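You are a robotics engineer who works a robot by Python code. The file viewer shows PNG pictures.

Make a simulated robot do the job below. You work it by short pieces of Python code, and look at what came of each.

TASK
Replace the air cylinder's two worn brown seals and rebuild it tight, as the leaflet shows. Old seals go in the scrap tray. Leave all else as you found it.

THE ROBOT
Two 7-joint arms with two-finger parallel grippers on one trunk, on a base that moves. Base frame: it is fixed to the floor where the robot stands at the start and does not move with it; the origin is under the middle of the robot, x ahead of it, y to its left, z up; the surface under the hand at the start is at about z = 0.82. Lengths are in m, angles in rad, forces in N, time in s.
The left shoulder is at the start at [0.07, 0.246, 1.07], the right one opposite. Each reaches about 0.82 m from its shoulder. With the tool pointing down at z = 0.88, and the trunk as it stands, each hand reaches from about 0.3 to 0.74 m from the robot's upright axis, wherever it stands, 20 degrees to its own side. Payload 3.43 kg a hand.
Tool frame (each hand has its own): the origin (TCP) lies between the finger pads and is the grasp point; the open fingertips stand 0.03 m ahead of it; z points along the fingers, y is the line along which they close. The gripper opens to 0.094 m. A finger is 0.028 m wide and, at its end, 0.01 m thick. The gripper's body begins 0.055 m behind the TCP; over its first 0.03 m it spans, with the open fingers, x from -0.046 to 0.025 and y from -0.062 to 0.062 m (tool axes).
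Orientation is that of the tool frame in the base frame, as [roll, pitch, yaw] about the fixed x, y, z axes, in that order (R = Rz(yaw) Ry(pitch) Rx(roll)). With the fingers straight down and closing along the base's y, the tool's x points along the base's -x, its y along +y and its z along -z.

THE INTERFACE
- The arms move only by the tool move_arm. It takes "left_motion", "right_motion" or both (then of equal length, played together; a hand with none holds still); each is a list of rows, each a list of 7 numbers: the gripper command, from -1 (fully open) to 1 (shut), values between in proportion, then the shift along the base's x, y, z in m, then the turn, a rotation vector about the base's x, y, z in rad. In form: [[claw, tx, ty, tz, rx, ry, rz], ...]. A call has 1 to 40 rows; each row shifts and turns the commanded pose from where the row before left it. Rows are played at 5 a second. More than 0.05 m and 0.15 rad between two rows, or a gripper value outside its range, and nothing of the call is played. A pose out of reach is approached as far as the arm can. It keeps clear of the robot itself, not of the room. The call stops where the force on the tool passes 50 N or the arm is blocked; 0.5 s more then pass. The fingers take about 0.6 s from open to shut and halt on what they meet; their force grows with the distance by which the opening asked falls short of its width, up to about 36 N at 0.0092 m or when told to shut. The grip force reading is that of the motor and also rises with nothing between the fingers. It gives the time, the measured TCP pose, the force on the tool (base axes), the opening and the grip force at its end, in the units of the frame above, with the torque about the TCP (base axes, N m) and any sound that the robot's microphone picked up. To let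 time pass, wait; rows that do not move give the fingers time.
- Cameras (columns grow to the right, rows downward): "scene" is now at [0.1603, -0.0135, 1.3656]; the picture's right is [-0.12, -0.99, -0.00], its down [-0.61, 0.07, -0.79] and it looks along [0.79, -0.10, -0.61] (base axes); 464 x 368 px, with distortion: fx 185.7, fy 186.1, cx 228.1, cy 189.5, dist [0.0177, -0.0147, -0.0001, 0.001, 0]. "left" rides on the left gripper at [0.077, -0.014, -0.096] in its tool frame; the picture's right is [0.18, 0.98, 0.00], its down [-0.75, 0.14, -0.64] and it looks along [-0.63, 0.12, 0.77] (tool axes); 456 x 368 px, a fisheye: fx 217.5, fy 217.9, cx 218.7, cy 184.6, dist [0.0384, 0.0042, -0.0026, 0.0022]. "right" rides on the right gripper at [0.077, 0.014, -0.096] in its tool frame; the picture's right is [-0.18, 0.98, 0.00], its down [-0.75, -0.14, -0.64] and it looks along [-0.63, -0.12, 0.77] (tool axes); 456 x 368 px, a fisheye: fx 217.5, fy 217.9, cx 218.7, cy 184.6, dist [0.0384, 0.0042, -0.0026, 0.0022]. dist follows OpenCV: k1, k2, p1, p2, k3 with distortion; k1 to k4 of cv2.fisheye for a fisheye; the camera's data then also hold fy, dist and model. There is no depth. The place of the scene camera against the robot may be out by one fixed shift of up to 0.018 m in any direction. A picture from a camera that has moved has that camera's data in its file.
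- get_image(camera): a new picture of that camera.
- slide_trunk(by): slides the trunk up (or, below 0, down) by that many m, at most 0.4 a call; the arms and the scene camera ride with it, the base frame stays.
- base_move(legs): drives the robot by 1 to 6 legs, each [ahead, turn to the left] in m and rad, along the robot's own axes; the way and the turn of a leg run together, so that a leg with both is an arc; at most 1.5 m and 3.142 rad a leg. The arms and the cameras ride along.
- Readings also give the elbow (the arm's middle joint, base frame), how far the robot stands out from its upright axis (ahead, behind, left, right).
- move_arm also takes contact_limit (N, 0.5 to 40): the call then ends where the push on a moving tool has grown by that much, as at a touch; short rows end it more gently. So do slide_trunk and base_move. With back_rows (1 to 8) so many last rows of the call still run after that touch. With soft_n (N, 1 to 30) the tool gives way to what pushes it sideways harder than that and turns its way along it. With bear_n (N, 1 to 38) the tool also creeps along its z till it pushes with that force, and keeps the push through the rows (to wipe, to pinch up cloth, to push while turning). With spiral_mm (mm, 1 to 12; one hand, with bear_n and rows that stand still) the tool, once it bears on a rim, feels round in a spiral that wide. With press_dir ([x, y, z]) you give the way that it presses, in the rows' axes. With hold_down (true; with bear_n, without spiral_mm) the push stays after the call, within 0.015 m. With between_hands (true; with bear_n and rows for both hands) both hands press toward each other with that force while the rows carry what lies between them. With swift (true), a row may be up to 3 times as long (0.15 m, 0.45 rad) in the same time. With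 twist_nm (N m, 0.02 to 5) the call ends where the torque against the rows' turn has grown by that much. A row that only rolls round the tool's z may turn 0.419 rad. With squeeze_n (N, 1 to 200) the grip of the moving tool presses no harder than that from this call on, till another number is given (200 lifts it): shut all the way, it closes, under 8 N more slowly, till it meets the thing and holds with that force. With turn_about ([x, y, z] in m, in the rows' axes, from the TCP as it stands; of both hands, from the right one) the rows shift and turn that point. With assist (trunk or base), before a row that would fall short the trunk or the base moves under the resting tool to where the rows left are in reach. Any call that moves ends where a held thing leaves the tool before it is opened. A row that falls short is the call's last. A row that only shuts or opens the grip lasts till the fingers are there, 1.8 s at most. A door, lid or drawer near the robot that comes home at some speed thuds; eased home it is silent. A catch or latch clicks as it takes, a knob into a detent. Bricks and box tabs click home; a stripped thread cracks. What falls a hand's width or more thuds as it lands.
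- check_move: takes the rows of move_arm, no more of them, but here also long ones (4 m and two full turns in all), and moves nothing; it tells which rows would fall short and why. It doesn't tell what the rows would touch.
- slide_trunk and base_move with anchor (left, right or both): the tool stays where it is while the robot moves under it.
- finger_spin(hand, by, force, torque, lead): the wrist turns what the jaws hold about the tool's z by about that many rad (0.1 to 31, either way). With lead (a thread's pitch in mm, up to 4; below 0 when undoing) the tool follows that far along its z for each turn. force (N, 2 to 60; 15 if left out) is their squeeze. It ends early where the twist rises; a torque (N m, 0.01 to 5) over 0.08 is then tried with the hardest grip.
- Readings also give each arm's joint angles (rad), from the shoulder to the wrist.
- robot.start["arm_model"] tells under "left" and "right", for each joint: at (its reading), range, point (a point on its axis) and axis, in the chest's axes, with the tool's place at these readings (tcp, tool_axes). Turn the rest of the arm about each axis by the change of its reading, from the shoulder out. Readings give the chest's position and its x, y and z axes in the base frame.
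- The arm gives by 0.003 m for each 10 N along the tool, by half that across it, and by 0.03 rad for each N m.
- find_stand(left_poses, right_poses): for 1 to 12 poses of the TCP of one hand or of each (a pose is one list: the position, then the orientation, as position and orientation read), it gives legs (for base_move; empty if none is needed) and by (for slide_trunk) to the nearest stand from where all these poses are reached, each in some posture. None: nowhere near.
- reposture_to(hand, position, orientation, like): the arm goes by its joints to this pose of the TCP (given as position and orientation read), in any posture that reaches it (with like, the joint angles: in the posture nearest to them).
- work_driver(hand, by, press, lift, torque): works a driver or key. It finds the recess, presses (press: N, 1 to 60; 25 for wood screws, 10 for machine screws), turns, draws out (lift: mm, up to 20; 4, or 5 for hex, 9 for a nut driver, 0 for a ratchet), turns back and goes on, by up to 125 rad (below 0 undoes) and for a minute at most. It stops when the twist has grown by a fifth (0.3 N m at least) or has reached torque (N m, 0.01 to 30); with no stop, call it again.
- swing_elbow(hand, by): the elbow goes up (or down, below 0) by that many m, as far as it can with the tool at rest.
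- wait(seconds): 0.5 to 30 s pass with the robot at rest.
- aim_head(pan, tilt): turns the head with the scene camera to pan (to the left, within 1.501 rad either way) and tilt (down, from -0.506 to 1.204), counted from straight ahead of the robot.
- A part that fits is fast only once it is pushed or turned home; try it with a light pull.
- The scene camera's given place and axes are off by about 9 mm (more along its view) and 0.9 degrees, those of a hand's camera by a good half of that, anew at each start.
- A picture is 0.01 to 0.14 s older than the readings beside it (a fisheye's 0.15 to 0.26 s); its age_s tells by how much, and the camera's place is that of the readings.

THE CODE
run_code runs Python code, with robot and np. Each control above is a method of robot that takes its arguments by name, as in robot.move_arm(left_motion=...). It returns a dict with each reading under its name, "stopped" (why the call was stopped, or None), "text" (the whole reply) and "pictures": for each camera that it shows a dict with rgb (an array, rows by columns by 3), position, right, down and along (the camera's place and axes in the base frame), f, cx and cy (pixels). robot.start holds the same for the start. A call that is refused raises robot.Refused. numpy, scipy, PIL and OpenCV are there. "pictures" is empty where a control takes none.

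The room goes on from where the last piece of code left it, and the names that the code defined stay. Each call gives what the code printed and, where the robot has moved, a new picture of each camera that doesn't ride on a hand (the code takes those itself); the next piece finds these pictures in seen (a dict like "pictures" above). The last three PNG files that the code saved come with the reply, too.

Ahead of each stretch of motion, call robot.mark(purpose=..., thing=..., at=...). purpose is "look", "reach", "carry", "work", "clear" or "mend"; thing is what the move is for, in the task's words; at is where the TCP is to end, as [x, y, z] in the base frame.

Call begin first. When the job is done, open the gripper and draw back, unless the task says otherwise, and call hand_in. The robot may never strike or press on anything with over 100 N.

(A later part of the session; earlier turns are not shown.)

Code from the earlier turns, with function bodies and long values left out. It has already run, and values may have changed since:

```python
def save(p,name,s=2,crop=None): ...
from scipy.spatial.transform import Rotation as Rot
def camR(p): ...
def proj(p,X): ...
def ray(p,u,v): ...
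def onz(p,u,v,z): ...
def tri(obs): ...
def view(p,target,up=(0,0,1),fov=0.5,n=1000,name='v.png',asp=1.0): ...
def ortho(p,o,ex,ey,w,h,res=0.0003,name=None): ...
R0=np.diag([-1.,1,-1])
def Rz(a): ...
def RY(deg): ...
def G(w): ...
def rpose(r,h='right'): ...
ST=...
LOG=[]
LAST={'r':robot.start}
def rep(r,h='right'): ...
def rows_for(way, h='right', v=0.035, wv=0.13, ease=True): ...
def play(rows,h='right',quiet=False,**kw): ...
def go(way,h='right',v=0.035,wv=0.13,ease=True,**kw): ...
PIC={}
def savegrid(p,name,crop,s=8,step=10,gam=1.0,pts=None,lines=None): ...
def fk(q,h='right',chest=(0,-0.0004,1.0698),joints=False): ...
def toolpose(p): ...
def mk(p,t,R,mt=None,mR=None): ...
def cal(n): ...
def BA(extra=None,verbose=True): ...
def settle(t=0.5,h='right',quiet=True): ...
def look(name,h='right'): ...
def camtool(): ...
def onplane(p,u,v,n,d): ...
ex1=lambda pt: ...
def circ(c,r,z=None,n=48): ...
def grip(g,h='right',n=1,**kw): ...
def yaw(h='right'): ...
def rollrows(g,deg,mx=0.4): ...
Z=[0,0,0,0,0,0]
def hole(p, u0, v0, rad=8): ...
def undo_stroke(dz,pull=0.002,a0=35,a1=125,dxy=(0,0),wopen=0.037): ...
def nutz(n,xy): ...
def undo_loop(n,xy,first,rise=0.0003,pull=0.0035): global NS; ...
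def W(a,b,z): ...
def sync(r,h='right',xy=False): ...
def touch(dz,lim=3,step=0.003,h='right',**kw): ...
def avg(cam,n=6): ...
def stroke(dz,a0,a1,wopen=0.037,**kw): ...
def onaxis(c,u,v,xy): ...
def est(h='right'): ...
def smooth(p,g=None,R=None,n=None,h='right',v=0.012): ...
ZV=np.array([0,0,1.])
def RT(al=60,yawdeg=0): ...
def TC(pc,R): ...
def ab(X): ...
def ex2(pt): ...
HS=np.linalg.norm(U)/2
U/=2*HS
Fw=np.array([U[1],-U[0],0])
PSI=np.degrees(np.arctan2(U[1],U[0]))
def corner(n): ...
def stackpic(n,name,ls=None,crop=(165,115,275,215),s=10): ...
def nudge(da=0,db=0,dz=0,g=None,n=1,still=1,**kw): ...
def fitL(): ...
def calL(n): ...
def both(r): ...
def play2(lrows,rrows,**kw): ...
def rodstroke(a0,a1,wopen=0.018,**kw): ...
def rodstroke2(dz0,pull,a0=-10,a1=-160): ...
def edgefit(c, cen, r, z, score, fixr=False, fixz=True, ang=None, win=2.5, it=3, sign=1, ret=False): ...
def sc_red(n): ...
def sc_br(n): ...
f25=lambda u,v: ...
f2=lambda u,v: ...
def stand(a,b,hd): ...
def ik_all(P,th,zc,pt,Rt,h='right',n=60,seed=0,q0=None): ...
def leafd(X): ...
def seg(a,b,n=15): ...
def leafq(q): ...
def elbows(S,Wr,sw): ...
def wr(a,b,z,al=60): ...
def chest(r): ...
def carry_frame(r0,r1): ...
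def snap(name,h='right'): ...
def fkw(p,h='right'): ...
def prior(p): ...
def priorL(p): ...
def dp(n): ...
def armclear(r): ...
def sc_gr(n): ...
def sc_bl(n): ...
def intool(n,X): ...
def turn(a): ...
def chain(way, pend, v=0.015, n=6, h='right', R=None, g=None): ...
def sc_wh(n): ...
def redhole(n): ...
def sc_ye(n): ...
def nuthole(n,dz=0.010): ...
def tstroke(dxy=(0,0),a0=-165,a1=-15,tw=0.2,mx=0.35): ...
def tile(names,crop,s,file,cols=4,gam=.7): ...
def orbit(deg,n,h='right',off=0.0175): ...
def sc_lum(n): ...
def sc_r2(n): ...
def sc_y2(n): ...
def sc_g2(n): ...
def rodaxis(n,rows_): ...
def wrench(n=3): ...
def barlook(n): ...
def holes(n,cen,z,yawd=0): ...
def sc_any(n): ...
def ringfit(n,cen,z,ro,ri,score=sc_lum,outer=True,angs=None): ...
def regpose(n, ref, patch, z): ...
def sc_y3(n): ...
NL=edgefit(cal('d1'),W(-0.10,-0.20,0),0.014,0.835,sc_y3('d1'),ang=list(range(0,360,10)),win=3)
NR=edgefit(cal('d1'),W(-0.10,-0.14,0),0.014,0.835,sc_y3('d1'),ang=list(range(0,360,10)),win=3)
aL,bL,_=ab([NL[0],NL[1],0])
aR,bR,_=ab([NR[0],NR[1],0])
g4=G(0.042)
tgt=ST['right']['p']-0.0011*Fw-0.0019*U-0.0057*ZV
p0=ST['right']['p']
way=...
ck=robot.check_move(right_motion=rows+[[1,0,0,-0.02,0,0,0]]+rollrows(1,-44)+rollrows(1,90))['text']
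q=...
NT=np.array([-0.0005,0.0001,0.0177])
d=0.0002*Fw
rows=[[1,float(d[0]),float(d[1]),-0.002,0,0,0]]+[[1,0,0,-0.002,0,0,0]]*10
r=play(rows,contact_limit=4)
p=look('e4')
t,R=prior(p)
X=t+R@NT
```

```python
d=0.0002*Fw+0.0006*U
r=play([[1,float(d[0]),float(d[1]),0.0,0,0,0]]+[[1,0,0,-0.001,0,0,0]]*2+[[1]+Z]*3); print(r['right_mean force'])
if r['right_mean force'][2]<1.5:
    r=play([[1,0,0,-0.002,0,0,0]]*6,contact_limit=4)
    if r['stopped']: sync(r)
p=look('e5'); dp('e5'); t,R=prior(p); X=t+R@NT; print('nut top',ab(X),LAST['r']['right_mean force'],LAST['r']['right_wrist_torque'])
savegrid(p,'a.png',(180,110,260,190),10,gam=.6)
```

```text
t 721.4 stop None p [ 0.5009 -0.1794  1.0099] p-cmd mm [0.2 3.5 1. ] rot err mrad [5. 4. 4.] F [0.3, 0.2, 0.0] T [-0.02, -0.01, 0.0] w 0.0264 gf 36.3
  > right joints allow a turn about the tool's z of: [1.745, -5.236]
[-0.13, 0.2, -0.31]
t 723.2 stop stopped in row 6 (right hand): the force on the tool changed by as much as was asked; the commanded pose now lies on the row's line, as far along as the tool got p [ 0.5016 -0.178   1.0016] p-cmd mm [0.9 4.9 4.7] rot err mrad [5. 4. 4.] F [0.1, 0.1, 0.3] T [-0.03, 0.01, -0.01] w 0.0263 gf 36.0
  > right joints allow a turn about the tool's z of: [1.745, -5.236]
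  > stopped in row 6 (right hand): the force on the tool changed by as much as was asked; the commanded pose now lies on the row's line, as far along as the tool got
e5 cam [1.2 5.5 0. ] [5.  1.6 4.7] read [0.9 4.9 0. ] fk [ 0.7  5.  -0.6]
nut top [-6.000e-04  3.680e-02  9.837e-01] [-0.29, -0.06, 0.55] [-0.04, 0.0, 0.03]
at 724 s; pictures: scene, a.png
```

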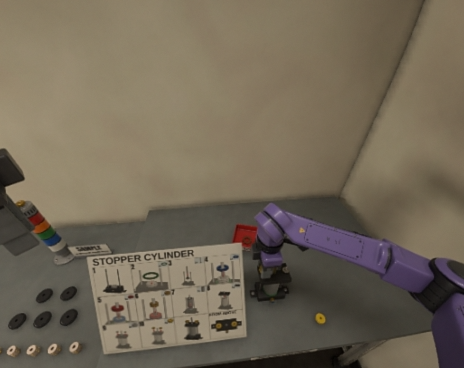

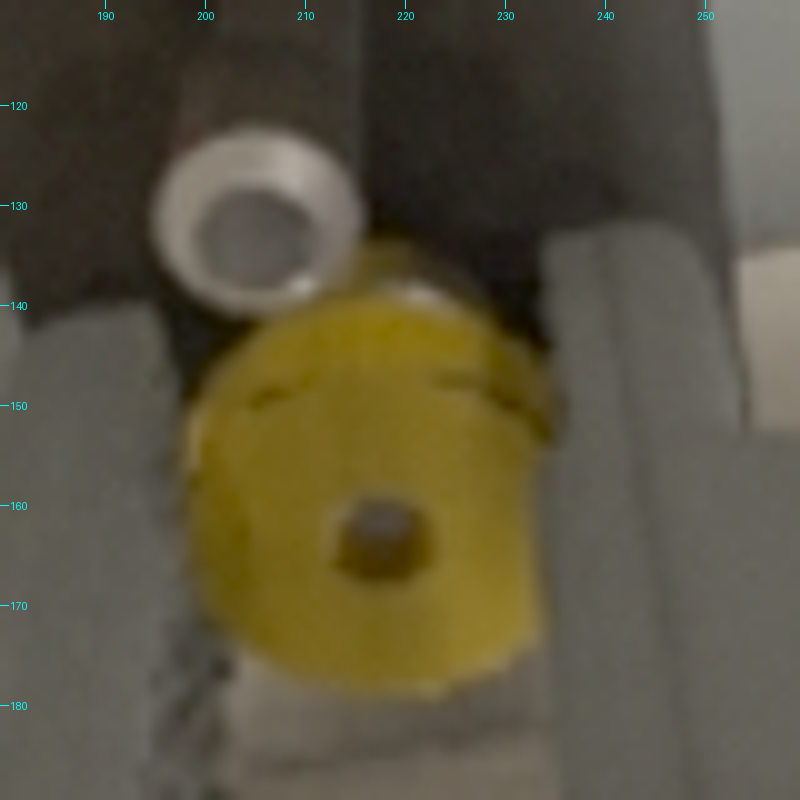

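```python
robot.mark(purpose='work',thing='left thumb nut (screw down)',at=[float(x) for x in ST['right']['p']-[0,0,0.004]])
def turnrows(deg,dz):
    rr=rollrows(1,deg); return [[w[0],0,0,dz/len(rr),0,0,w[6]] for w in rr]
def srows(y0,press=0.0003,up=0.0,dxy=(0,0),a0=125,a1=35):
    g=G(0.036); back=[list(w) for w in rollrows(g,a0-y0)]; back[0][1]+=dxy[0]; back[0][2]+=dxy[1]; back[0][3]+=up
    return [[g]+Z]+back+[[g]+Z,[1]+Z]+turnrows(a1-a0,-press)+[[1]+Z]
def short(r):
    F=np.array(r['right_wrist_force']); print(r['time'],r['stopped'],'ab',ab(r['right_position']),'F',np.round([F@Fw,F@U,F[2]],1),'T',r['right_wrist_torque'],'w',r['right_gripper_width'],[l for l in r['text'].split('\n') if 'sound' in l or 'hear' in l])
r=play([[1,0,0,-0.0008,0,0,0]]+turnrows(35-yaw(),-0.0002)+[[1]+Z],quiet=True); short(r)
d=0.0004*U
r=play(srows(yaw(),press=0.0008,up=0.0008,dxy=d[:2]),quiet=True); short(r)
r=play(srows(yaw(),press=0.0008,up=0.0005),quiet=True); short(r)
NA=44+180
p=look('e6'); dp('e6'); print(ab(prior(p)[0]),LAST['r']['right_mean force'])
savegrid(p,'a.png',(170,110,270,200),9,gam=.6)
```

```text
724.9 None ab [-9.0000e-04  3.6000e-02  1.0015e+00] F [2.5 2.5 2.6] T [0.0, 0.01, 0.06] w 0.0263 []
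728.4 None ab [4.0000e-04 3.6500e-02 1.0025e+00] F [ 0.8 -0.1  1.8] T [0.03, 0.06, 0.04] w 0.0268 []
731.7 None ab [-0.0019  0.0349  1.0015] F [-0.9  0.9  0.9] T [0.04, 0.02, 0.05] w 0.0264 []
e6 cam [1.  5.2 1.8] [5.3 2.4 2.1] read [-0.8  3.7  1.2] fk [1.1 4.5 1.3]
[-8.0000e-04  3.5900e-02  1.0017e+00] [-0.82, 0.08, 0.45]
at 732 s; pictures: scene, a.png
```

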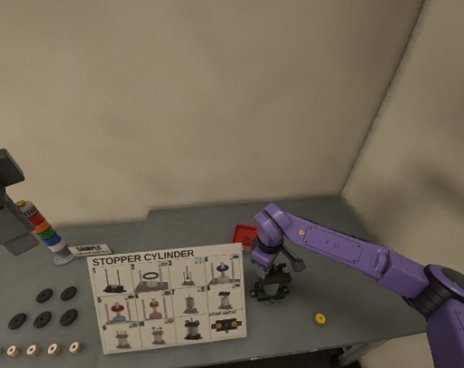

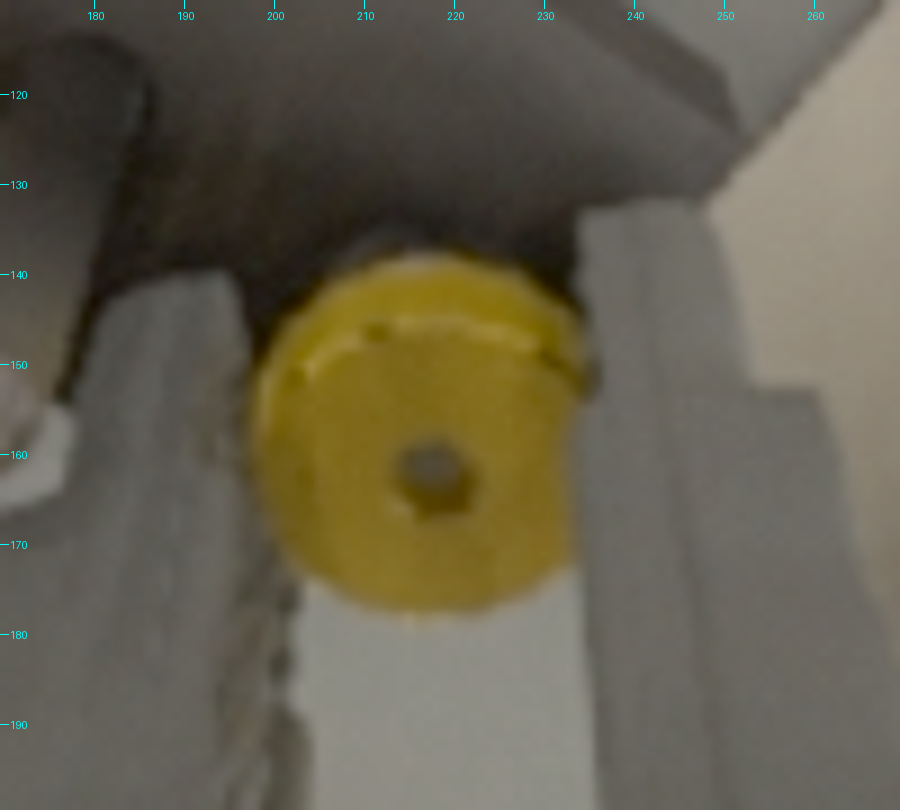

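```python
def nutstate(n):
    p=look(n); t,R=prior(p); c=cal(n)
    xo=edgefit(c,t+R@NT,0.0139,(t+R@NT)[2],sc_y3(n),ang=list(np.arange(-55,60,5)-(yaw()-PSI)),fixr=True,win=3)
    print(n,'tcp',ab(t),'mean F',LAST['r']['right_mean force']); savegrid(p,'a.png',(180,120,260,190),10,gam=.6); return p
for k in range(3):
    rows=srows(yaw(),press=0.00025)+srows(35,press=0.00025)+srows(35,press=0.00025)
    r=play(rows,quiet=True); short(r); NA+=270
    if r['stopped'] or abs(r['right_wrist_torque'][2])>0.13: break
print(NA); p=nutstate('e7')
```

```text
742.3 None ab [5.000e-04 3.620e-02 9.996e-01] F [-0.1  3.1 -0.8] T [0.06, -0.02, 0.03] w 0.0265 []
752.2 None ab [7.000e-04 3.470e-02 9.986e-01] F [ 0.1  1.1 -0.5] T [-0.01, -0.01, 0.03] w 0.0266 []
761.8 None ab [-7.000e-04  3.640e-02  9.974e-01] F [ 1.2 -3.3  3.4] T [0.01, 0.07, 0.03] w 0.0263 []
1034
fit [-1.000e-04  3.580e-02  9.803e-01] r 0.0139 n 23 rms 0.67
e7 tcp [-6.00e-04  3.59e-02  9.98e-01] mean F [1.37, -3.31, 3.01]
at 762 s; pictures: scene, a.png
```

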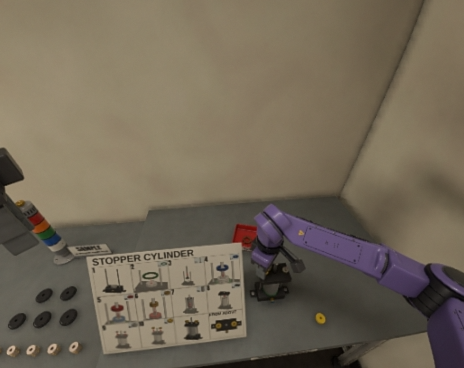

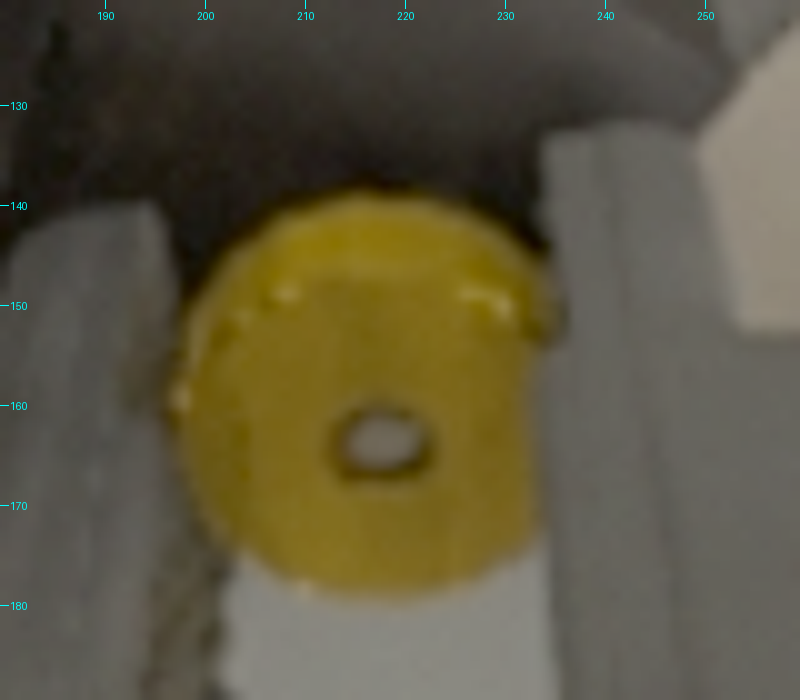

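```python
def yawsync(r):
    ST['right']['R']=RY(np.degrees(Rot.from_matrix(rpose(r)[1]@R0.T).as_rotvec()[2]))
def lstroke(tw,mx=0.25,dxy=(0,0),up=0.0,a1=35,press=0.00025):
    g=G(0.036); back=[list(w) for w in rollrows(g,125-yaw())]; back[0][1]+=dxy[0]; back[0][2]+=dxy[1]; back[0][3]+=up
    play([[g]+Z]+back+[[g]+Z,[1]+Z],quiet=True); f0=LAST['r']['right_wrist_torque']
    rr=rollrows(1,a1-125,mx); rr=[[1,0,0,-press/len(rr),0,0,w[6]] for w in rr]
    r=play(rr+[[1]+Z],quiet=True,twist_nm=tw)
    if r['stopped']: yawsync(r)
    print('T0',f0,'turned',round(125-yaw(),1),end=' '); short(r); return r,125-yaw()
for k in range(6):
    r,da=lstroke(0.12,up=0.0004 if k==0 else 0); NA+=da
    if r['stopped'] or r['right_wrist_torque'][2]>0.12: break
print(NA); p=nutstate('e8')
```

```text
T0 [0.0, 0.03, 0.03] turned 90.0 766.9 None ab [-6.000e-04  3.640e-02  9.972e-01] F [ 0.4 -1.1 -2.4] T [0.18, 0.19, 0.02] w 0.0263 []
T0 [-0.02, 0.04, 0.02] turned 90.0 771.1 None ab [-0.0013  0.035   0.9979] F [-2.6 -4.2  0.6] T [0.08, 0.24, 0.02] w 0.0265 []
T0 [0.04, 0.05, 0.02] turned 90.0 775.8 None ab [-0.0011  0.0341  0.997 ] F [ 0.1 -1.4 -0.9] T [-0.02, 0.0, 0.03] w 0.0266 []
T0 [0.06, -0.04, 0.02] turned 90.0 780.0 None ab [4.000e-04 3.600e-02 9.968e-01] F [0.2 2.8 0. ] T [0.0, -0.03, 0.03] w 0.0262 []
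T0 [0.02, 0.01, 0.01] turned 68.9 784.3 stopped in row 7 (right hand): the torque grew by the amount asked; the commanded pose is now the measured one ab [4.000e-04 3.490e-02 9.987e-01] F [-1.1 -0.  -0.3] T [-0.13, -0.07, -0.16] w 0.0262 []
1462.93089389007
fit [-3.000e-04  3.480e-02  9.811e-01] r 0.0139 n 22 rms 0.51
e8 tcp [1.000e-04 3.570e-02 9.988e-01] mean F [-0.38, -0.78, 0.41]
at 785 s; pictures: scene, a.png
```

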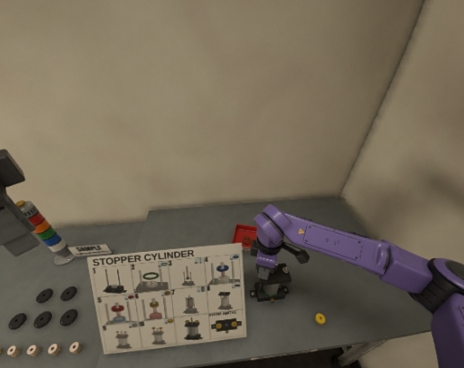

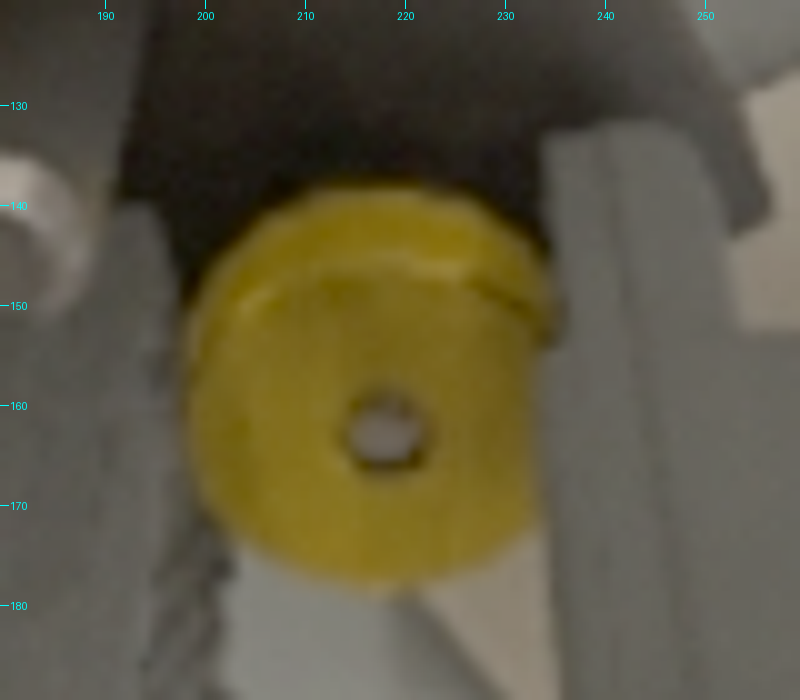

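```python
r=LAST['r']; print('cmd',ab(ST['right']['p']),'read',ab(r['right_position']),yaw())
ST['right']['p']=np.array(r['right_position'],float); OFF=np.zeros(3)
robot.mark(purpose='clear',thing='left thumb nut',at=[float(x) for x in W(0,HS,1.03)])
r=play([[G(0.036)]+Z,[G(0.04)]+Z],quiet=True)
robot.mark(purpose='reach',thing='second yellow thumb nut',at=[float(x) for x in W(-0.1,-0.141,0.853)])
p0=ST['right']['p']; g4=G(0.042)
way=[(p0+0.03*ZV,RY(PSI),g4),(W(-0.001,0.0,1.04),None,g4),(W(-0.004,-0.08,1.025),None,g4),(W(-0.085,-0.135,0.935),None,g4),(W(-0.0997,-0.1408,0.885),None,g4)]
rows=chain(way,W(-0.0997,-0.1408,0.858),v=0.026,n=6,g=G(0.04))+[[G(0.04)]+Z]; print(len(rows))
ck=robot.check_move(right_motion=rows)['text']; print(ck)
if ck.startswith('every'):
    r=play(rows); armclear(r)
    p=look('f1'); dp('f1'); print(LAST['r']['right_mean force'])
    q=ringfit('f1',W(aR-0.001,bR,0),0.835,0.014,0.0034,score=sc_y3,angs=list(range(-80,85,5)))
    savegrid(p,'a.png',(180,115,260,195),10,gam=.7)
```

```text
cmd [-4.000e-04  3.140e-02  9.972e-01] read [4.000e-04 3.490e-02 9.987e-01] 56.06910610993019
22
every row is in reach
t 790.0 stop None p [ 0.3691 -0.3321  0.8567] p-cmd mm [-1.9  1.  -1.3] rot err mrad [-0.  5.  2.] F [-1.0, 0.2, -0.1] T [0.02, -0.03, 0.0] w 0.0401 gf 0.1
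  > right joints allow a turn about the tool's z of: [1.047, -5.061]
q [1.02 1.43 1.53 2.12 0.8  1.33 2.01] elbow [-0.3237 -0.3361  1.2029] wrist [-0.1007 -0.1385  1.0482] leaf 0.244 rods 0.144 trunk 1.2411
f1 cam [-1.4  3.1 -1.6] [0.3 4.  5.4] read [-1.8  0.9 -1.5] fk [-1.   2.7 -0.1]
[-0.19, -0.2, 0.27]
fit [-0.1012 -0.1395  0.835 ] r 0.0137 n 33 rms 0.13
fit [-0.101  -0.1393  0.835 ] r 0.003 n 36 rms 0.17
f1 tcp [-0.1015 -0.1389  0.8569] in tool [[ 0.6 -0.4 21.9]
 [ 0.4 -0.6 21.9]]
at 791 s; pictures: scene, a.png
```

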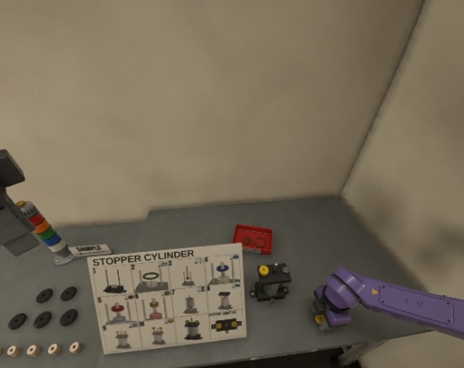

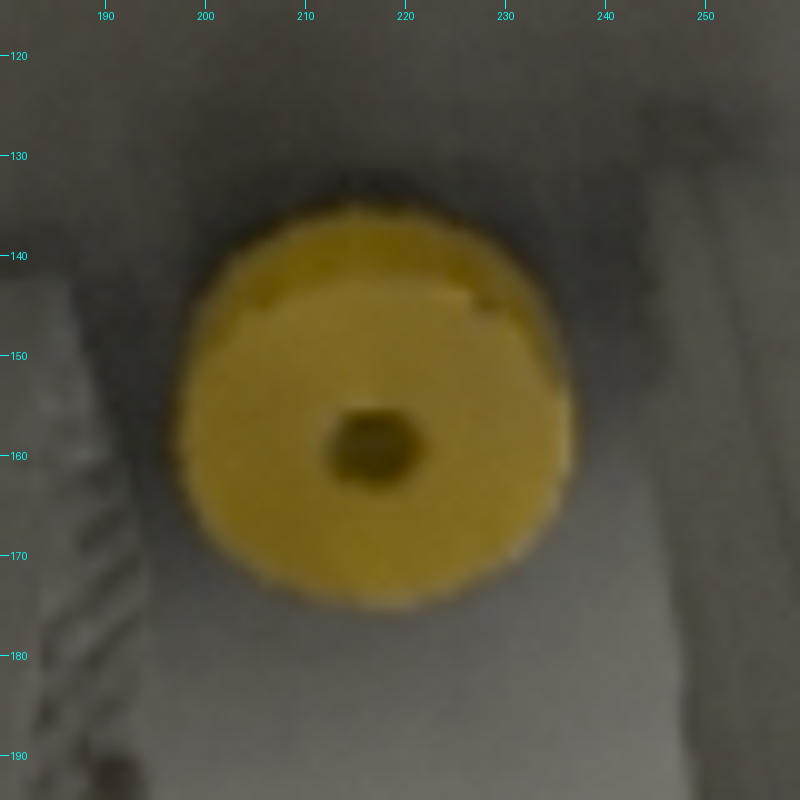

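```python
tgt=ST['right']['p']+0.0004*Fw-0.0003*U-0.0037*ZV
r=play(smooth(tgt,g=G(0.035),n=3)+[[1]+Z]*2)
p=look('f2'); print(LAST['r']['right_mean force'])
q=ringfit('f2',W(-0.101,-0.1393,0),0.835,0.014,0.0034,score=sc_y3,angs=list(range(-55,60,5))); NT=q[-1]
robot.mark(purpose='carry',thing='second yellow thumb nut',at=[float(x) for x in W(0,-HS,1.002)])
p0=ST['right']['p']
way=[(p0+[0,0,0.03],None,1),(W(-0.055,-0.10,1.0),None,1),(W(-0.022,-0.062,1.04),None,1),(W(0.0,-HS-0.003,1.04),None,1)]
rows=chain(way,W(0.0015,-HS-0.001+NT[0],1.0195),v=0.024,n=7); print(len(rows))
ck=robot.check_move(right_motion=rows+[[1,0,0,-0.02,0,0,0]]+rollrows(1,-44)+rollrows(1,90))['text']; print(ck)
if ck.startswith('every'):
    r=play(rows); armclear(r)
    p=look('f3'); dp('f3'); t,R=prior(p); X=t+R@NT; print('nut',ab(X))
    s=regpose('f3','d5',(236,108,255,124),0.95); s=regpose('f3','d5',(181,112,200,135),0.953)
    x=edgefit(cal('f3'),W(0,-HS,0),0.0088,0.965,sc_lum('f3'),ang=list(range(110,255,10)),fixr=True)
    c=cal('f3'); savegrid(p,'a.png',(180,100,260,180),11,gam=.6,lines=[proj(c,l) for l in [circ(W(-0.0002,-0.036,0),0.003,0.98),circ(W(-0.0002,-0.036,0),0.0088,0.965),circ(X,0.014)]])
```

```text
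t 792.0 stop None p [ 0.3717 -0.3324  0.8536] p-cmd mm [ 0.4  1.1 -0.7] rot err mrad [-0.  5.  2.] F [0.5, 0.8, -0.1] T [-0.02, -0.02, 0.01] w 0.0263 gf 36.1
  > right joints allow a turn about the tool's z of: [1.047, -5.061]
[-0.05, -0.32, 0.23]
fit [-0.0994 -0.1382  0.835 ] r 0.013 n 23 rms 0.34
fit [-0.0997 -0.1385  0.835 ] r 0.0031 n 36 rms 0.19
f2 tcp [-0.0993 -0.1393  0.8539] in tool [[-1.1  0.  18.9]
 [-0.8  0.2 18.9]]
17
every row is in reach
t 796.2 stop None p [ 0.4888 -0.251   1.0191] p-cmd mm [-0.9 -0.2 -0.4] rot err mrad [-0.  5.  2.] F [1.2, -0.7, 0.7] T [0.0, 0.01, 0.0] w 0.0263 gf 35.7
  > right joints allow a turn about the tool's z of: [1.745, -5.061]
q [1.31 1.05 1.78 1.98 0.8  1.96 1.86] elbow [-0.2193 -0.2897  1.2004] wrist [ 0.0024 -0.0377  1.2084] leaf 0.143 rods 0.038 trunk 1.2381
f3 cam [-0.4  1.4 -1.3] [-1.5  3.6  4.9] read [ 0.3  1.6 -1. ] fk [ 1.   0.6 -1.7]
nut [ 0.0013 -0.0357  0.9992]
match [-9.527e-01 -1.000e-04  6.000e-04]
match [-9.906e-01  1.000e-04  2.000e-04]
fit [-0.     -0.0361  0.965 ] r 0.0088 n 14 rms 0.35
at 797 s; pictures: scene, a.png
```

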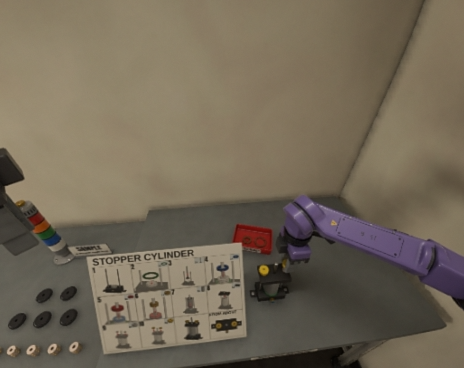

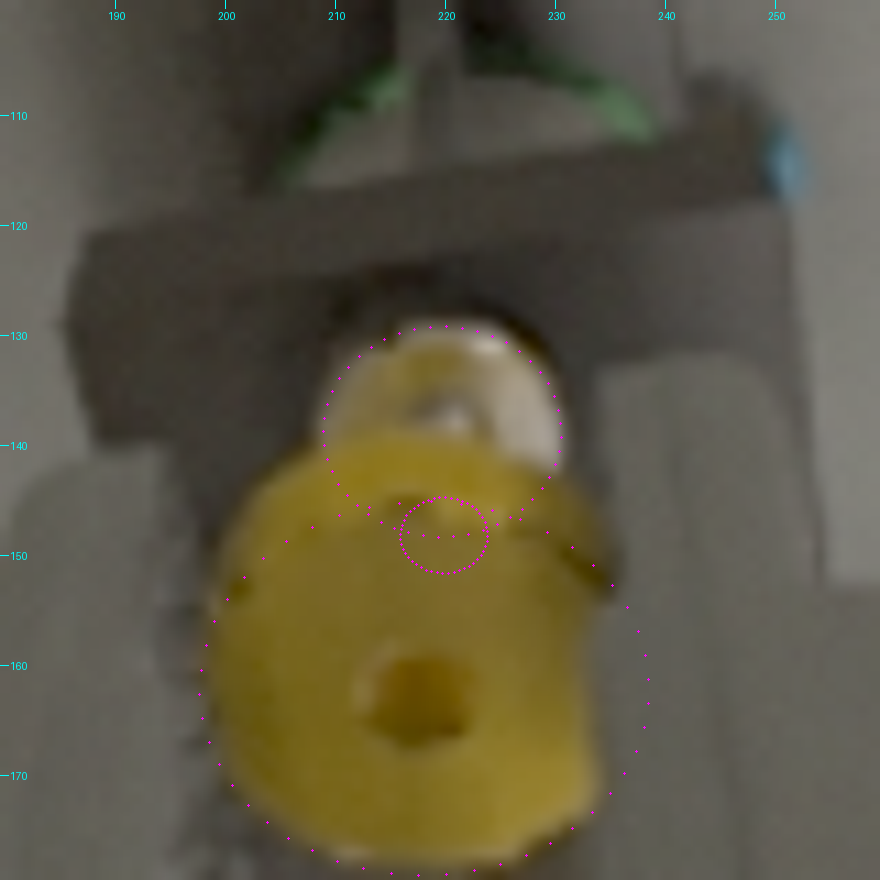

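```python
d=-0.0012*Fw+0.0002*U
rows=[[1,float(d[0]),float(d[1]),-0.001,0,0,0],[1,0,0,-0.001,0,0,0]]+[[1,0,0,-0.002,0,0,0]]*9
r=play(rows,contact_limit=5)
if r['stopped']: sync(r)
p=look('f4'); dp('f4'); t,R=prior(p); X=t+R@NT; print('nut top',ab(X),LAST['r']['right_mean force'])
savegrid(p,'a.png',(180,110,260,190),10,gam=.6)
```

```text
t 799.4 stop stopped in row 11 (right hand): the force on the tool changed by as much as was asked; the commanded pose now lies on the row's line, as far along as the tool got p [ 0.4887 -0.2505  1.0023] p-cmd mm [ 0.1 -0.1  2.8] rot err mrad [-2.  5.  2.] F [-0.5, -2.2, 2.0] T [-0.06, 0.01, 0.0] w 0.0262 gf 36.0
  > right joints allow a turn about the tool's z of: [1.745, -5.061]
  > stopped in row 11 (right hand): the force on the tool changed by as much as was asked; the commanded pose now lies on the row's line, as far along as the tool got
f4 cam [-0.   0.3  1.2] [-2.1  4.6  3.3] read [ 0.1 -0.1  0. ] fk [0.4 0.7 0.2]
nut top [ 1.000e-04 -3.650e-02  9.838e-01] [-0.37, -3.14, 0.99]
at 800 s; pictures: scene, a.png
```

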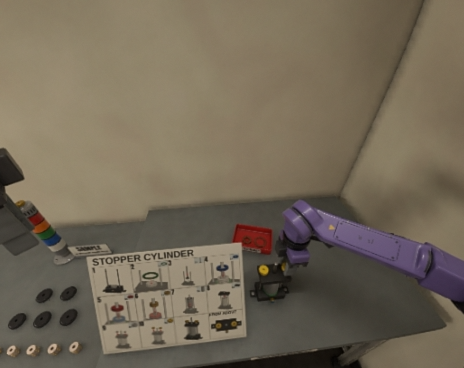

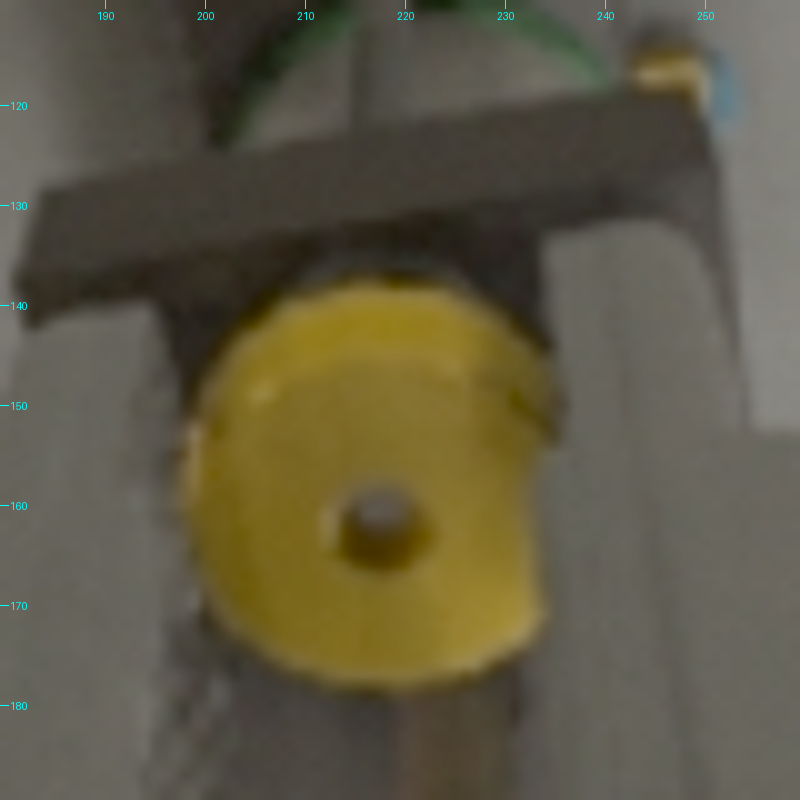

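```python
robot.mark(purpose='work',thing='right thumb nut (screw down)',at=[float(x) for x in ST['right']['p']-[0,0,0.004]])
d=-0.0004*U
r=play([[1,float(d[0]),float(d[1]),-0.0007,0,0,0]]+turnrows(35-yaw(),-0.0002)+[[1]+Z],quiet=True); short(r)
d=0.0003*U
r=play(srows(yaw(),press=0.0008,up=0.0005,dxy=d[:2])+srows(35,press=0.0008,up=0.0005),quiet=True); short(r)
NB=44+180
for k in range(2):
    rows=srows(yaw(),press=0.00025)+srows(35,press=0.00025)+srows(35,press=0.00025)
    r=play(rows,quiet=True); short(r); NB+=270
    if r['stopped'] or abs(r['right_wrist_torque'][2])>0.13: break
print(NB); p=nutstate('f5')
```

```text
800.9 None ab [ 0.     -0.0376  1.0022] F [-1.2  0.4 -0.7] T [0.0, -0.01, 0.01] w 0.0262 []
807.7 None ab [-3.0000e-04 -3.6100e-02  1.0022e+00] F [ 1.7 -0.1  4.1] T [0.05, 0.11, 0.03] w 0.0259 []
818.0 None ab [ 4.0000e-04 -3.6300e-02  1.0001e+00] F [-0.6 -0.2  0. ] T [0.0, 0.0, 0.02] w 0.0268 []
828.4 None ab [ 0.0012 -0.0368  0.9982] F [ 0.1  0.5 -0.4] T [0.1, 0.19, -0.05] w 0.0259 []
764
fit [ 4.000e-04 -3.570e-02  9.802e-01] r 0.0139 n 22 rms 0.67
f5 tcp [-1.000e-04 -3.650e-02  9.991e-01] mean F [-0.12, 0.33, -0.37]
at 829 s; pictures: scene, a.png
```

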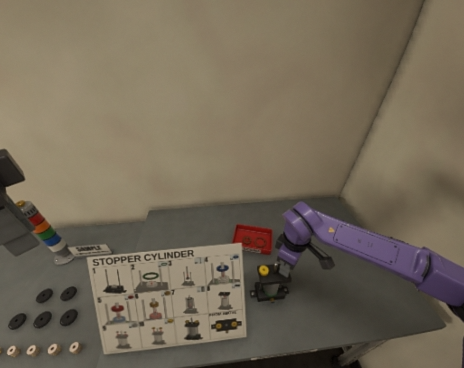

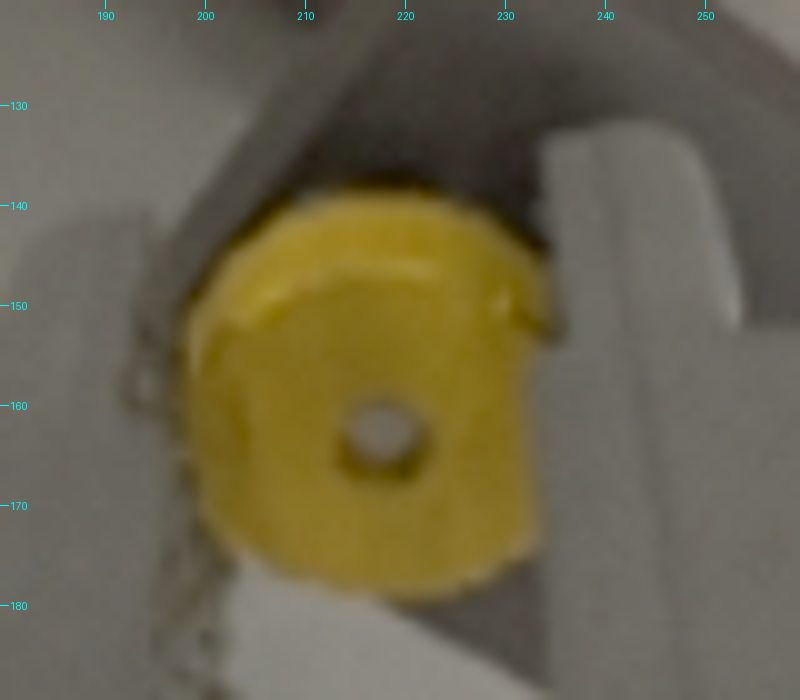

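```python
rows=srows(yaw(),press=0.00025,up=0.0003)+srows(35,press=0.00025)+srows(35,press=0.00025)
r=play(rows,quiet=True); short(r); NB+=270
if not r['stopped'] and r['right_wrist_torque'][2]<0.13:
    for k in range(7):
        r,da=lstroke(0.12,mx=0.3 if k<3 else 0.2,up=0.0001); NB+=da
        if r['stopped'] or r['right_wrist_torque'][2]>0.12: break
print(NB); p=nutstate('f6'); print(LAST['r']['right_wrist_torque'])
```

```text
838.9 None ab [ 0.0013 -0.0366  0.9985] F [-0.2  0.8  3.7] T [-0.02, 0.0, -0.02] w 0.0267 []
T0 [-0.12, 0.1, 0.01] turned 90.0 843.8 None ab [-1.000e-04 -3.580e-02  9.998e-01] F [ 1.8 -1.2  2.7] T [0.11, 0.09, 0.01] w 0.0262 []
T0 [0.06, -0.07, -0.01] turned 90.0 848.3 None ab [ 4.000e-04 -3.580e-02  9.986e-01] F [-0.8  0.3 -1.6] T [-0.01, -0.07, -0.02] w 0.0268 []
T0 [0.03, 0.02, -0.01] turned 90.0 852.5 None ab [-8.0000e-04 -3.6700e-02  1.0005e+00] F [-0.4 -2.8  1.6] T [-0.05, 0.04, 0.02] w 0.0258 []
T0 [0.02, 0.0, 0.02] turned 90.0 856.9 None ab [ 5.0000e-04 -3.6600e-02  1.0002e+00] F [ 1.9 -2.3  0.2] T [-0.02, -0.01, 0.04] w 0.0267 []
T0 [0.03, -0.01, 0.01] turned 28.4 861.2 stopped in row 4 (right hand): the torque grew by the amount asked; the commanded pose is now the measured one ab [ 4.0000e-04 -3.6400e-02  1.0004e+00] F [ 0.2 -0.1  0.5] T [0.03, -0.01, -0.09] w 0.0261 []
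1422.3658457067643
fit [ 6.000e-04 -3.720e-02  9.806e-01] r 0.0139 n 23 rms 0.64
f6 tcp [ 2.000e-04 -3.600e-02  9.995e-01] mean F [0.16, -0.08, 0.54]
[0.04, -0.03, -0.07]
at 862 s; pictures: scene, a.png
```

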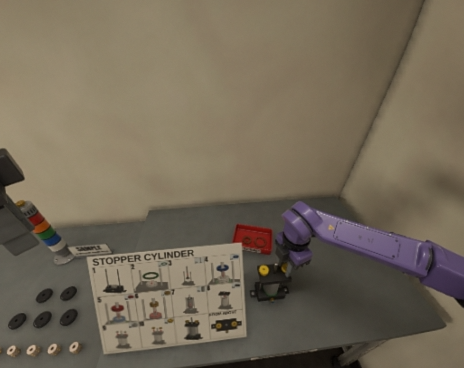

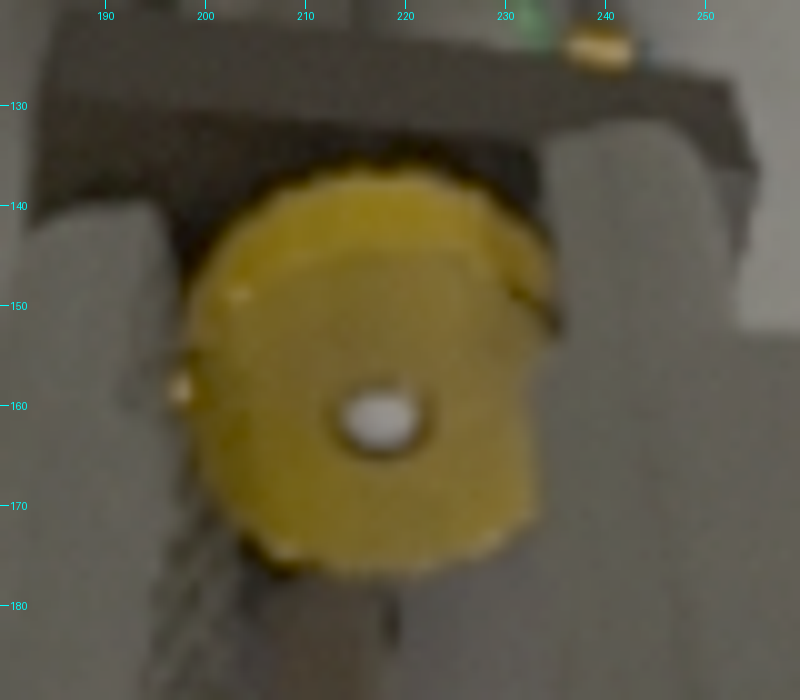

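```python
robot.mark(purpose='work',thing='right thumb nut (tighten)',at=[float(x) for x in ST['right']['p']])
ST['right']['p']=np.array(LAST['r']['right_position'],float)
def nip(step=8,maxn=6,target=0.27):
    out=[]
    for k in range(maxn):
        if yaw()-step<34: break
        a=-np.radians(step)
        r=play([[1,0,0,0,0,0,a/2]]*2,quiet=True); tz=r['right_wrist_torque'][2]; out.append(tz)
        print('yaw',round(yaw(),1),end=' '); short(r)
        if r['stopped'] or tz>target: break
    return out
nip()
```

```text
yaw 88.6 862.6 None ab [ 4.0000e-04 -3.6100e-02  1.0004e+00] F [ 2.4  1.5 -0.1] T [0.04, 0.08, 0.1] w 0.0259 []
yaw 80.6 863.5 None ab [ 5.0000e-04 -3.6100e-02  1.0003e+00] F [ 2.8 -0.1  0.8] T [-0.04, 0.07, 0.13] w 0.0259 []
yaw 72.6 864.2 None ab [ 6.0000e-04 -3.6100e-02  1.0003e+00] F [ 1.3  2.7 -0.2] T [0.03, -0.07, 0.17] w 0.0259 []
yaw 64.6 865.1 None ab [ 6.0000e-04 -3.6200e-02  1.0003e+00] F [ 3.8 -0.2 -1. ] T [0.02, 0.05, 0.19] w 0.0259 []
yaw 56.6 865.9 None ab [ 6.0000e-04 -3.6300e-02  1.0003e+00] F [ 2.2 -0.4 -0.8] T [0.01, -0.03, 0.25] w 0.0259 []
yaw 48.6 866.6 None ab [ 7.0000e-04 -3.6100e-02  1.0003e+00] F [2.4 0.4 0.3] T [0.0, 0.01, 0.33] w 0.0258 []
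at 867 s; pictures: scene
```

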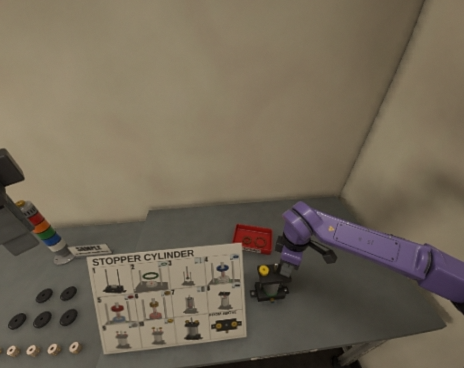

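```python
for i,(h,p_,R,r_) in enumerate(LOG[:62]):
    if h=='right':
        print(i,r_['time'],ab(p_),round(np.degrees(Rot.from_matrix(R@R0.T).as_rotvec()[2]),1),'meas',round(np.degrees(Rot.from_matrix(rpose(r_)[1]@R0.T).as_rotvec()[2]),1),'w',r_['right_gripper_width'],'Fz',r_['right_wrist_force'][2],'Tz',r_['right_wrist_torque'][2],(r_['stopped'] or '')[:40])
```

```text
0 2.4 [ 0.0101 -0.0709  1.135 ] 40.0 meas 40.1 w 0.0698 Fz -0.5 Tz 0.0 
1 4.3 [ 2.00e-04 -4.02e-02  1.06e+00] 78.0 meas 77.7 w 0.0503 Fz -0.3 Tz 0.02 
2 6.8 [ 0.     -0.0365  1.026 ] 35.0 meas 34.9 w 0.0427 Fz 0.1 Tz -0.03 
3 8.8 [ 2.000e-04 -3.600e-02  9.985e-01] 35.0 meas 35.1 w 0.0378 Fz 0.4 Tz -0.01 
4 9.8 [ 2.000e-04 -3.600e-02  9.985e-01] 35.0 meas 35.1 w 0.0263 Fz 0.4 Tz 0.01 
5 11.4 [ 2.000e-04 -3.600e-02  9.985e-01] 39.6 meas 39.6 w 0.0258 Fz -2.0 Tz -0.07 
6 12.7 [ 2.000e-04 -3.600e-02  9.985e-01] 125.0 meas 125.1 w 0.0257 Fz -2.7 Tz -0.07 
7 17.9 [ 2.0000e-04 -3.6000e-02  1.0008e+00] 125.0 meas 125.1 w 0.0268 Fz -0.9 Tz -0.04 
8 18.8 [ 2.0000e-04 -3.6000e-02  1.0028e+00] 125.0 meas 124.9 w 0.0268 Fz -7.3 Tz 0.05 
9 23.8 [ 2.0000e-04 -3.6000e-02  1.0026e+00] 125.0 meas 124.9 w 0.0258 Fz -8.2 Tz 0.02 
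10 28.6 [ 2.0000e-04 -3.6000e-02  1.0029e+00] 125.0 meas 125.3 w 0.0269 Fz -6.2 Tz -0.04 
11 33.7 [ 2.0000e-04 -3.6000e-02  1.0032e+00] 125.0 meas 124.8 w 0.0258 Fz -9.7 Tz -0.02 
12 38.6 [ 2.0000e-04 -3.6000e-02  1.0035e+00] 125.0 meas 125.1 w 0.0268 Fz -5.9 Tz -0.01 
13 43.5 [ 2.0000e-04 -3.6000e-02  1.0027e+00] 125.0 meas 125.3 w 0.0259 Fz -5.4 Tz -0.01 
14 48.8 [ 2.000e-04 -3.600e-02  1.003e+00] 125.0 meas 125.2 w 0.0268 Fz -7.8 Tz 0.03 
15 53.7 [ 2.0000e-04 -3.6000e-02  1.0032e+00] 125.0 meas 125.1 w 0.0261 Fz -8.1 Tz -0.03 
16 58.8 [ 2.0000e-04 -3.6000e-02  1.0035e+00] 125.0 meas 125.2 w 0.0268 Fz -5.3 Tz -0.03 
17 63.7 [ 2.0000e-04 -3.6000e-02  1.0038e+00] 125.0 meas 124.9 w 0.0262 Fz -6.6 Tz -0.01 
18 68.1 [ 2.000e-04 -3.600e-02  1.004e+00] 125.0 meas 125.4 w 0.0263 Fz -4.9 Tz -0.04 
19 72.9 [ 2.0000e-04 -3.6000e-02  1.0043e+00] 125.0 meas 124.9 w 0.0262 Fz -5.9 Tz 0.04 
20 77.3 [ 2.0000e-04 -3.6000e-02  1.0045e+00] 125.0 meas 125.3 w 0.0265 Fz -7.3 Tz 0.0 
21 81.7 [ 2.0000e-04 -3.6000e-02  1.0048e+00] 125.0 meas 125.2 w 0.0266 Fz -6.9 Tz -0.02 
22 86.1 [ 2.000e-04 -3.600e-02  1.005e+00] 125.0 meas 125.0 w 0.0266 Fz -1.1 Tz 0.0 
23 88.2 [ 2.000e-04 -3.600e-02  1.033e+00] 125.0 meas 124.9 w 0.0266 Fz -0.7 Tz 0.04 
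24 90.3 [-0.0448 -0.085   1.025 ] 79.1 meas 79.0 w 0.0266 Fz -0.3 Tz 0.01 
25 92.9 [-0.0999 -0.1399  0.868 ] 79.1 meas 79.0 w 0.0266 Fz -0.2 Tz -0.03 
26 94.8 [-0.0999 -0.1399  0.844 ] 79.1 meas 79.0 w 0.0266 Fz 0.8 Tz 0.01 stopped in row 7 (right hand): the force
27 96.0 [-0.0999 -0.1399  0.8526] 79.1 meas 79.0 w 0.0424 Fz 0.0 Tz 0.0 
28 98.7 [ 3.00e-04 -0.00e+00  1.06e+00] 70.0 meas 69.9 w 0.0503 Fz 0.3 Tz 0.03 
29 101.2 [4.00e-04 3.59e-02 1.02e+00] 35.0 meas 34.9 w 0.0403 Fz 0.0 Tz 0.01 
30 103.0 [5.000e-04 3.560e-02 9.985e-01] 35.0 meas 34.9 w 0.0376 Fz -0.3 Tz 0.0 
31 104.1 [5.000e-04 3.560e-02 9.985e-01] 35.0 meas 34.9 w 0.0263 Fz -0.3 Tz -0.02 
32 105.5 [5.000e-04 3.560e-02 9.985e-01] 39.6 meas 39.5 w 0.0259 Fz -0.6 Tz -0.12 
33 106.8 [5.000e-04 3.560e-02 9.985e-01] 125.0 meas 125.1 w 0.0259 Fz 1.4 Tz -0.03 
34 111.2 [5.000e-04 3.560e-02 9.988e-01] 125.0 meas 125.1 w 0.0266 Fz 1.0 Tz -0.06 
35 115.4 [5.00e-04 3.56e-02 9.99e-01] 125.0 meas 125.2 w 0.026 Fz 1.7 Tz -0.03 
36 119.8 [5.000e-04 3.560e-02 9.992e-01] 125.0 meas 125.1 w 0.0267 Fz 1.6 Tz -0.04 
37 124.2 [5.000e-04 3.560e-02 9.995e-01] 125.0 meas 125.3 w 0.0259 Fz 1.1 Tz -0.02 
38 127.8 [5.000e-04 3.560e-02 9.998e-01] 125.0 meas 125.3 w 0.0266 Fz -0.2 Tz 0.01 
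39 132.4 [5.00e-04 3.56e-02 1.00e+00] 125.0 meas 125.2 w 0.0262 Fz 1.9 Tz -0.02 
40 136.8 [5.0000e-04 3.5600e-02 1.0002e+00] 125.0 meas 124.7 w 0.0269 Fz 1.2 Tz -0.09 
41 140.2 [5.0000e-04 3.5600e-02 1.0005e+00] 125.0 meas 124.8 w 0.026 Fz 0.2 Tz -0.05 
42 144.1 [5.0000e-04 3.5600e-02 1.0008e+00] 125.0 meas 124.8 w 0.0268 Fz 2.0 Tz 0.01 
43 147.9 [5.000e-04 3.560e-02 1.001e+00] 125.0 meas 125.2 w 0.0262 Fz 0.4 Tz -0.03 
44 151.4 [5.0000e-04 3.5600e-02 1.0013e+00] 125.0 meas 125.0 w 0.0267 Fz 1.6 Tz -0.04 
45 154.9 [5.0000e-04 3.5600e-02 1.0015e+00] 125.0 meas 125.1 w 0.0261 Fz 3.0 Tz -0.05 
46 158.9 [5.0000e-04 3.5600e-02 1.0018e+00] 125.0 meas 125.1 w 0.0267 Fz 1.7 Tz -0.05 
47 162.4 [5.000e-04 3.560e-02 1.002e+00] 125.0 meas 125.1 w 0.0263 Fz 3.5 Tz -0.06 
48 167.0 [5.0000e-04 3.5600e-02 1.0063e+00] 125.0 meas 125.3 w 0.0263 Fz -3.1 Tz -0.01 
49 171.6 [5.0000e-04 3.5600e-02 1.0065e+00] 125.0 meas 125.1 w 0.0263 Fz 0.5 Tz 0.01 
50 172.8 [5.0000e-04 3.5600e-02 1.0265e+00] 125.0 meas 125.1 w 0.0263 Fz -0.1 Tz -0.02 
51 176.1 [-0.1002 -0.1997  0.866 ] 79.1 meas 78.8 w 0.0263 Fz -0.2 Tz -0.01 
52 177.9 [-0.1002 -0.1997  0.846 ] 79.1 meas 78.9 w 0.0263 Fz 0.1 Tz 0.03 stopped in row 6 (right hand): the force
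53 178.7 [-0.1002 -0.1997  0.8531] 79.1 meas 78.9 w 0.0426 Fz -0.3 Tz -0.03 
54 181.6 [ 2.000e-04 -3.590e-02  1.015e+00] 79.1 meas 78.7 w 0.0344 Fz 0.4 Tz -0.03 
55 183.3 [ 0.0013 -0.0362  0.995 ] 79.1 meas 78.7 w 0.0288 Fz 0.1 Tz 0.01 
56 185.1 [ 0.0013 -0.0362  0.982 ] 79.1 meas 78.7 w 0.0288 Fz 0.6 Tz -0.01 stopped in row 6 (right hand): the force
57 186.8 [ 0.0013 -0.0362  0.9893] 79.1 meas 78.8 w 0.0167 Fz 1.7 Tz 0.0 
58 188.7 [ 0.0013 -0.0362  1.0193] 79.1 meas 78.8 w 0.0167 Fz -0.4 Tz 0.0 
59 191.4 [-0.0351 -0.1399  0.864 ] 79.1 meas 78.9 w 0.0167 Fz 0.5 Tz -0.02 
60 193.2 [-0.0351 -0.1399  0.844 ] 79.1 meas 78.9 w 0.0166 Fz -0.5 Tz 0.01 stopped in row 7 (right hand): the force
61 194.3 [-0.0351 -0.1399  0.8514] 79.1 meas 78.9 w 0.0317 Fz -1.1 Tz -0.02
at 867 s; pictures: none, as the robot has not moved
```

```python
g4=G(0.042)
r=play([[G(0.036)]+Z,[G(0.04)]+Z],quiet=True)
robot.mark(purpose='reach',thing='left thumb nut',at=[float(x) for x in W(-0.0004,0.0357,0.9993)])
p0=ST['right']['p']
way=[(p0+0.02*ZV,RY(PSI-3),g4),(W(0,0.0,1.026),RY(PSI),g4),(W(-0.0002,0.0345,1.022),RY(PSI+3),g4)]
rows=chain(way,W(-0.0002,0.0355,0.9995),v=0.018,n=5,R=RY(112),g=G(0.038))+[[G(0.038)]+Z]; print(len(rows))
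ck=robot.check_move(right_motion=rows)['text']; print(ck)
r=play(rows)
p=look('e9'); dp('e9'); t,R=prior(p)
q=ringfit('e9',W(-0.0004,0.036,0),0.980,0.0137,0.003,score=sc_y3,angs=list(np.arange(-80,85,5)-(yaw()-PSI)))
savegrid(p,'a.png',(180,120,260,195),10,gam=.6)
```

```text
17
every row is in reach
t 871.1 stop None p [ 0.5025 -0.1778  0.9986] p-cmd mm [ 0.7  0.8 -0.9] rot err mrad [-3.  7.  5.] F [0.4, 0.5, -0.2] T [0.03, 0.01, 0.02] w 0.0388 gf 0.1
  > right joints allow a turn about the tool's z of: [2.269, -4.712]
e9 cam [-1.6  1.3 -0.8] [-3.9  4.8  7.1] read [ 0.5  0.6 -1. ] fk [0.4 1.5 0.2]
fit [-3.00e-04  3.61e-02  9.80e-01] r 0.0133 n 33 rms 0.24
fit [-6.00e-04  3.68e-02  9.80e-01] r 0.0025 n 36 rms 0.23
e9 tcp [-6.00e-04  3.66e-02  9.99e-01] in tool [[ 0.6 -0.2 19. ]
 [-0.2 -0.3 19. ]]
at 872 s; pictures: scene, a.png
```

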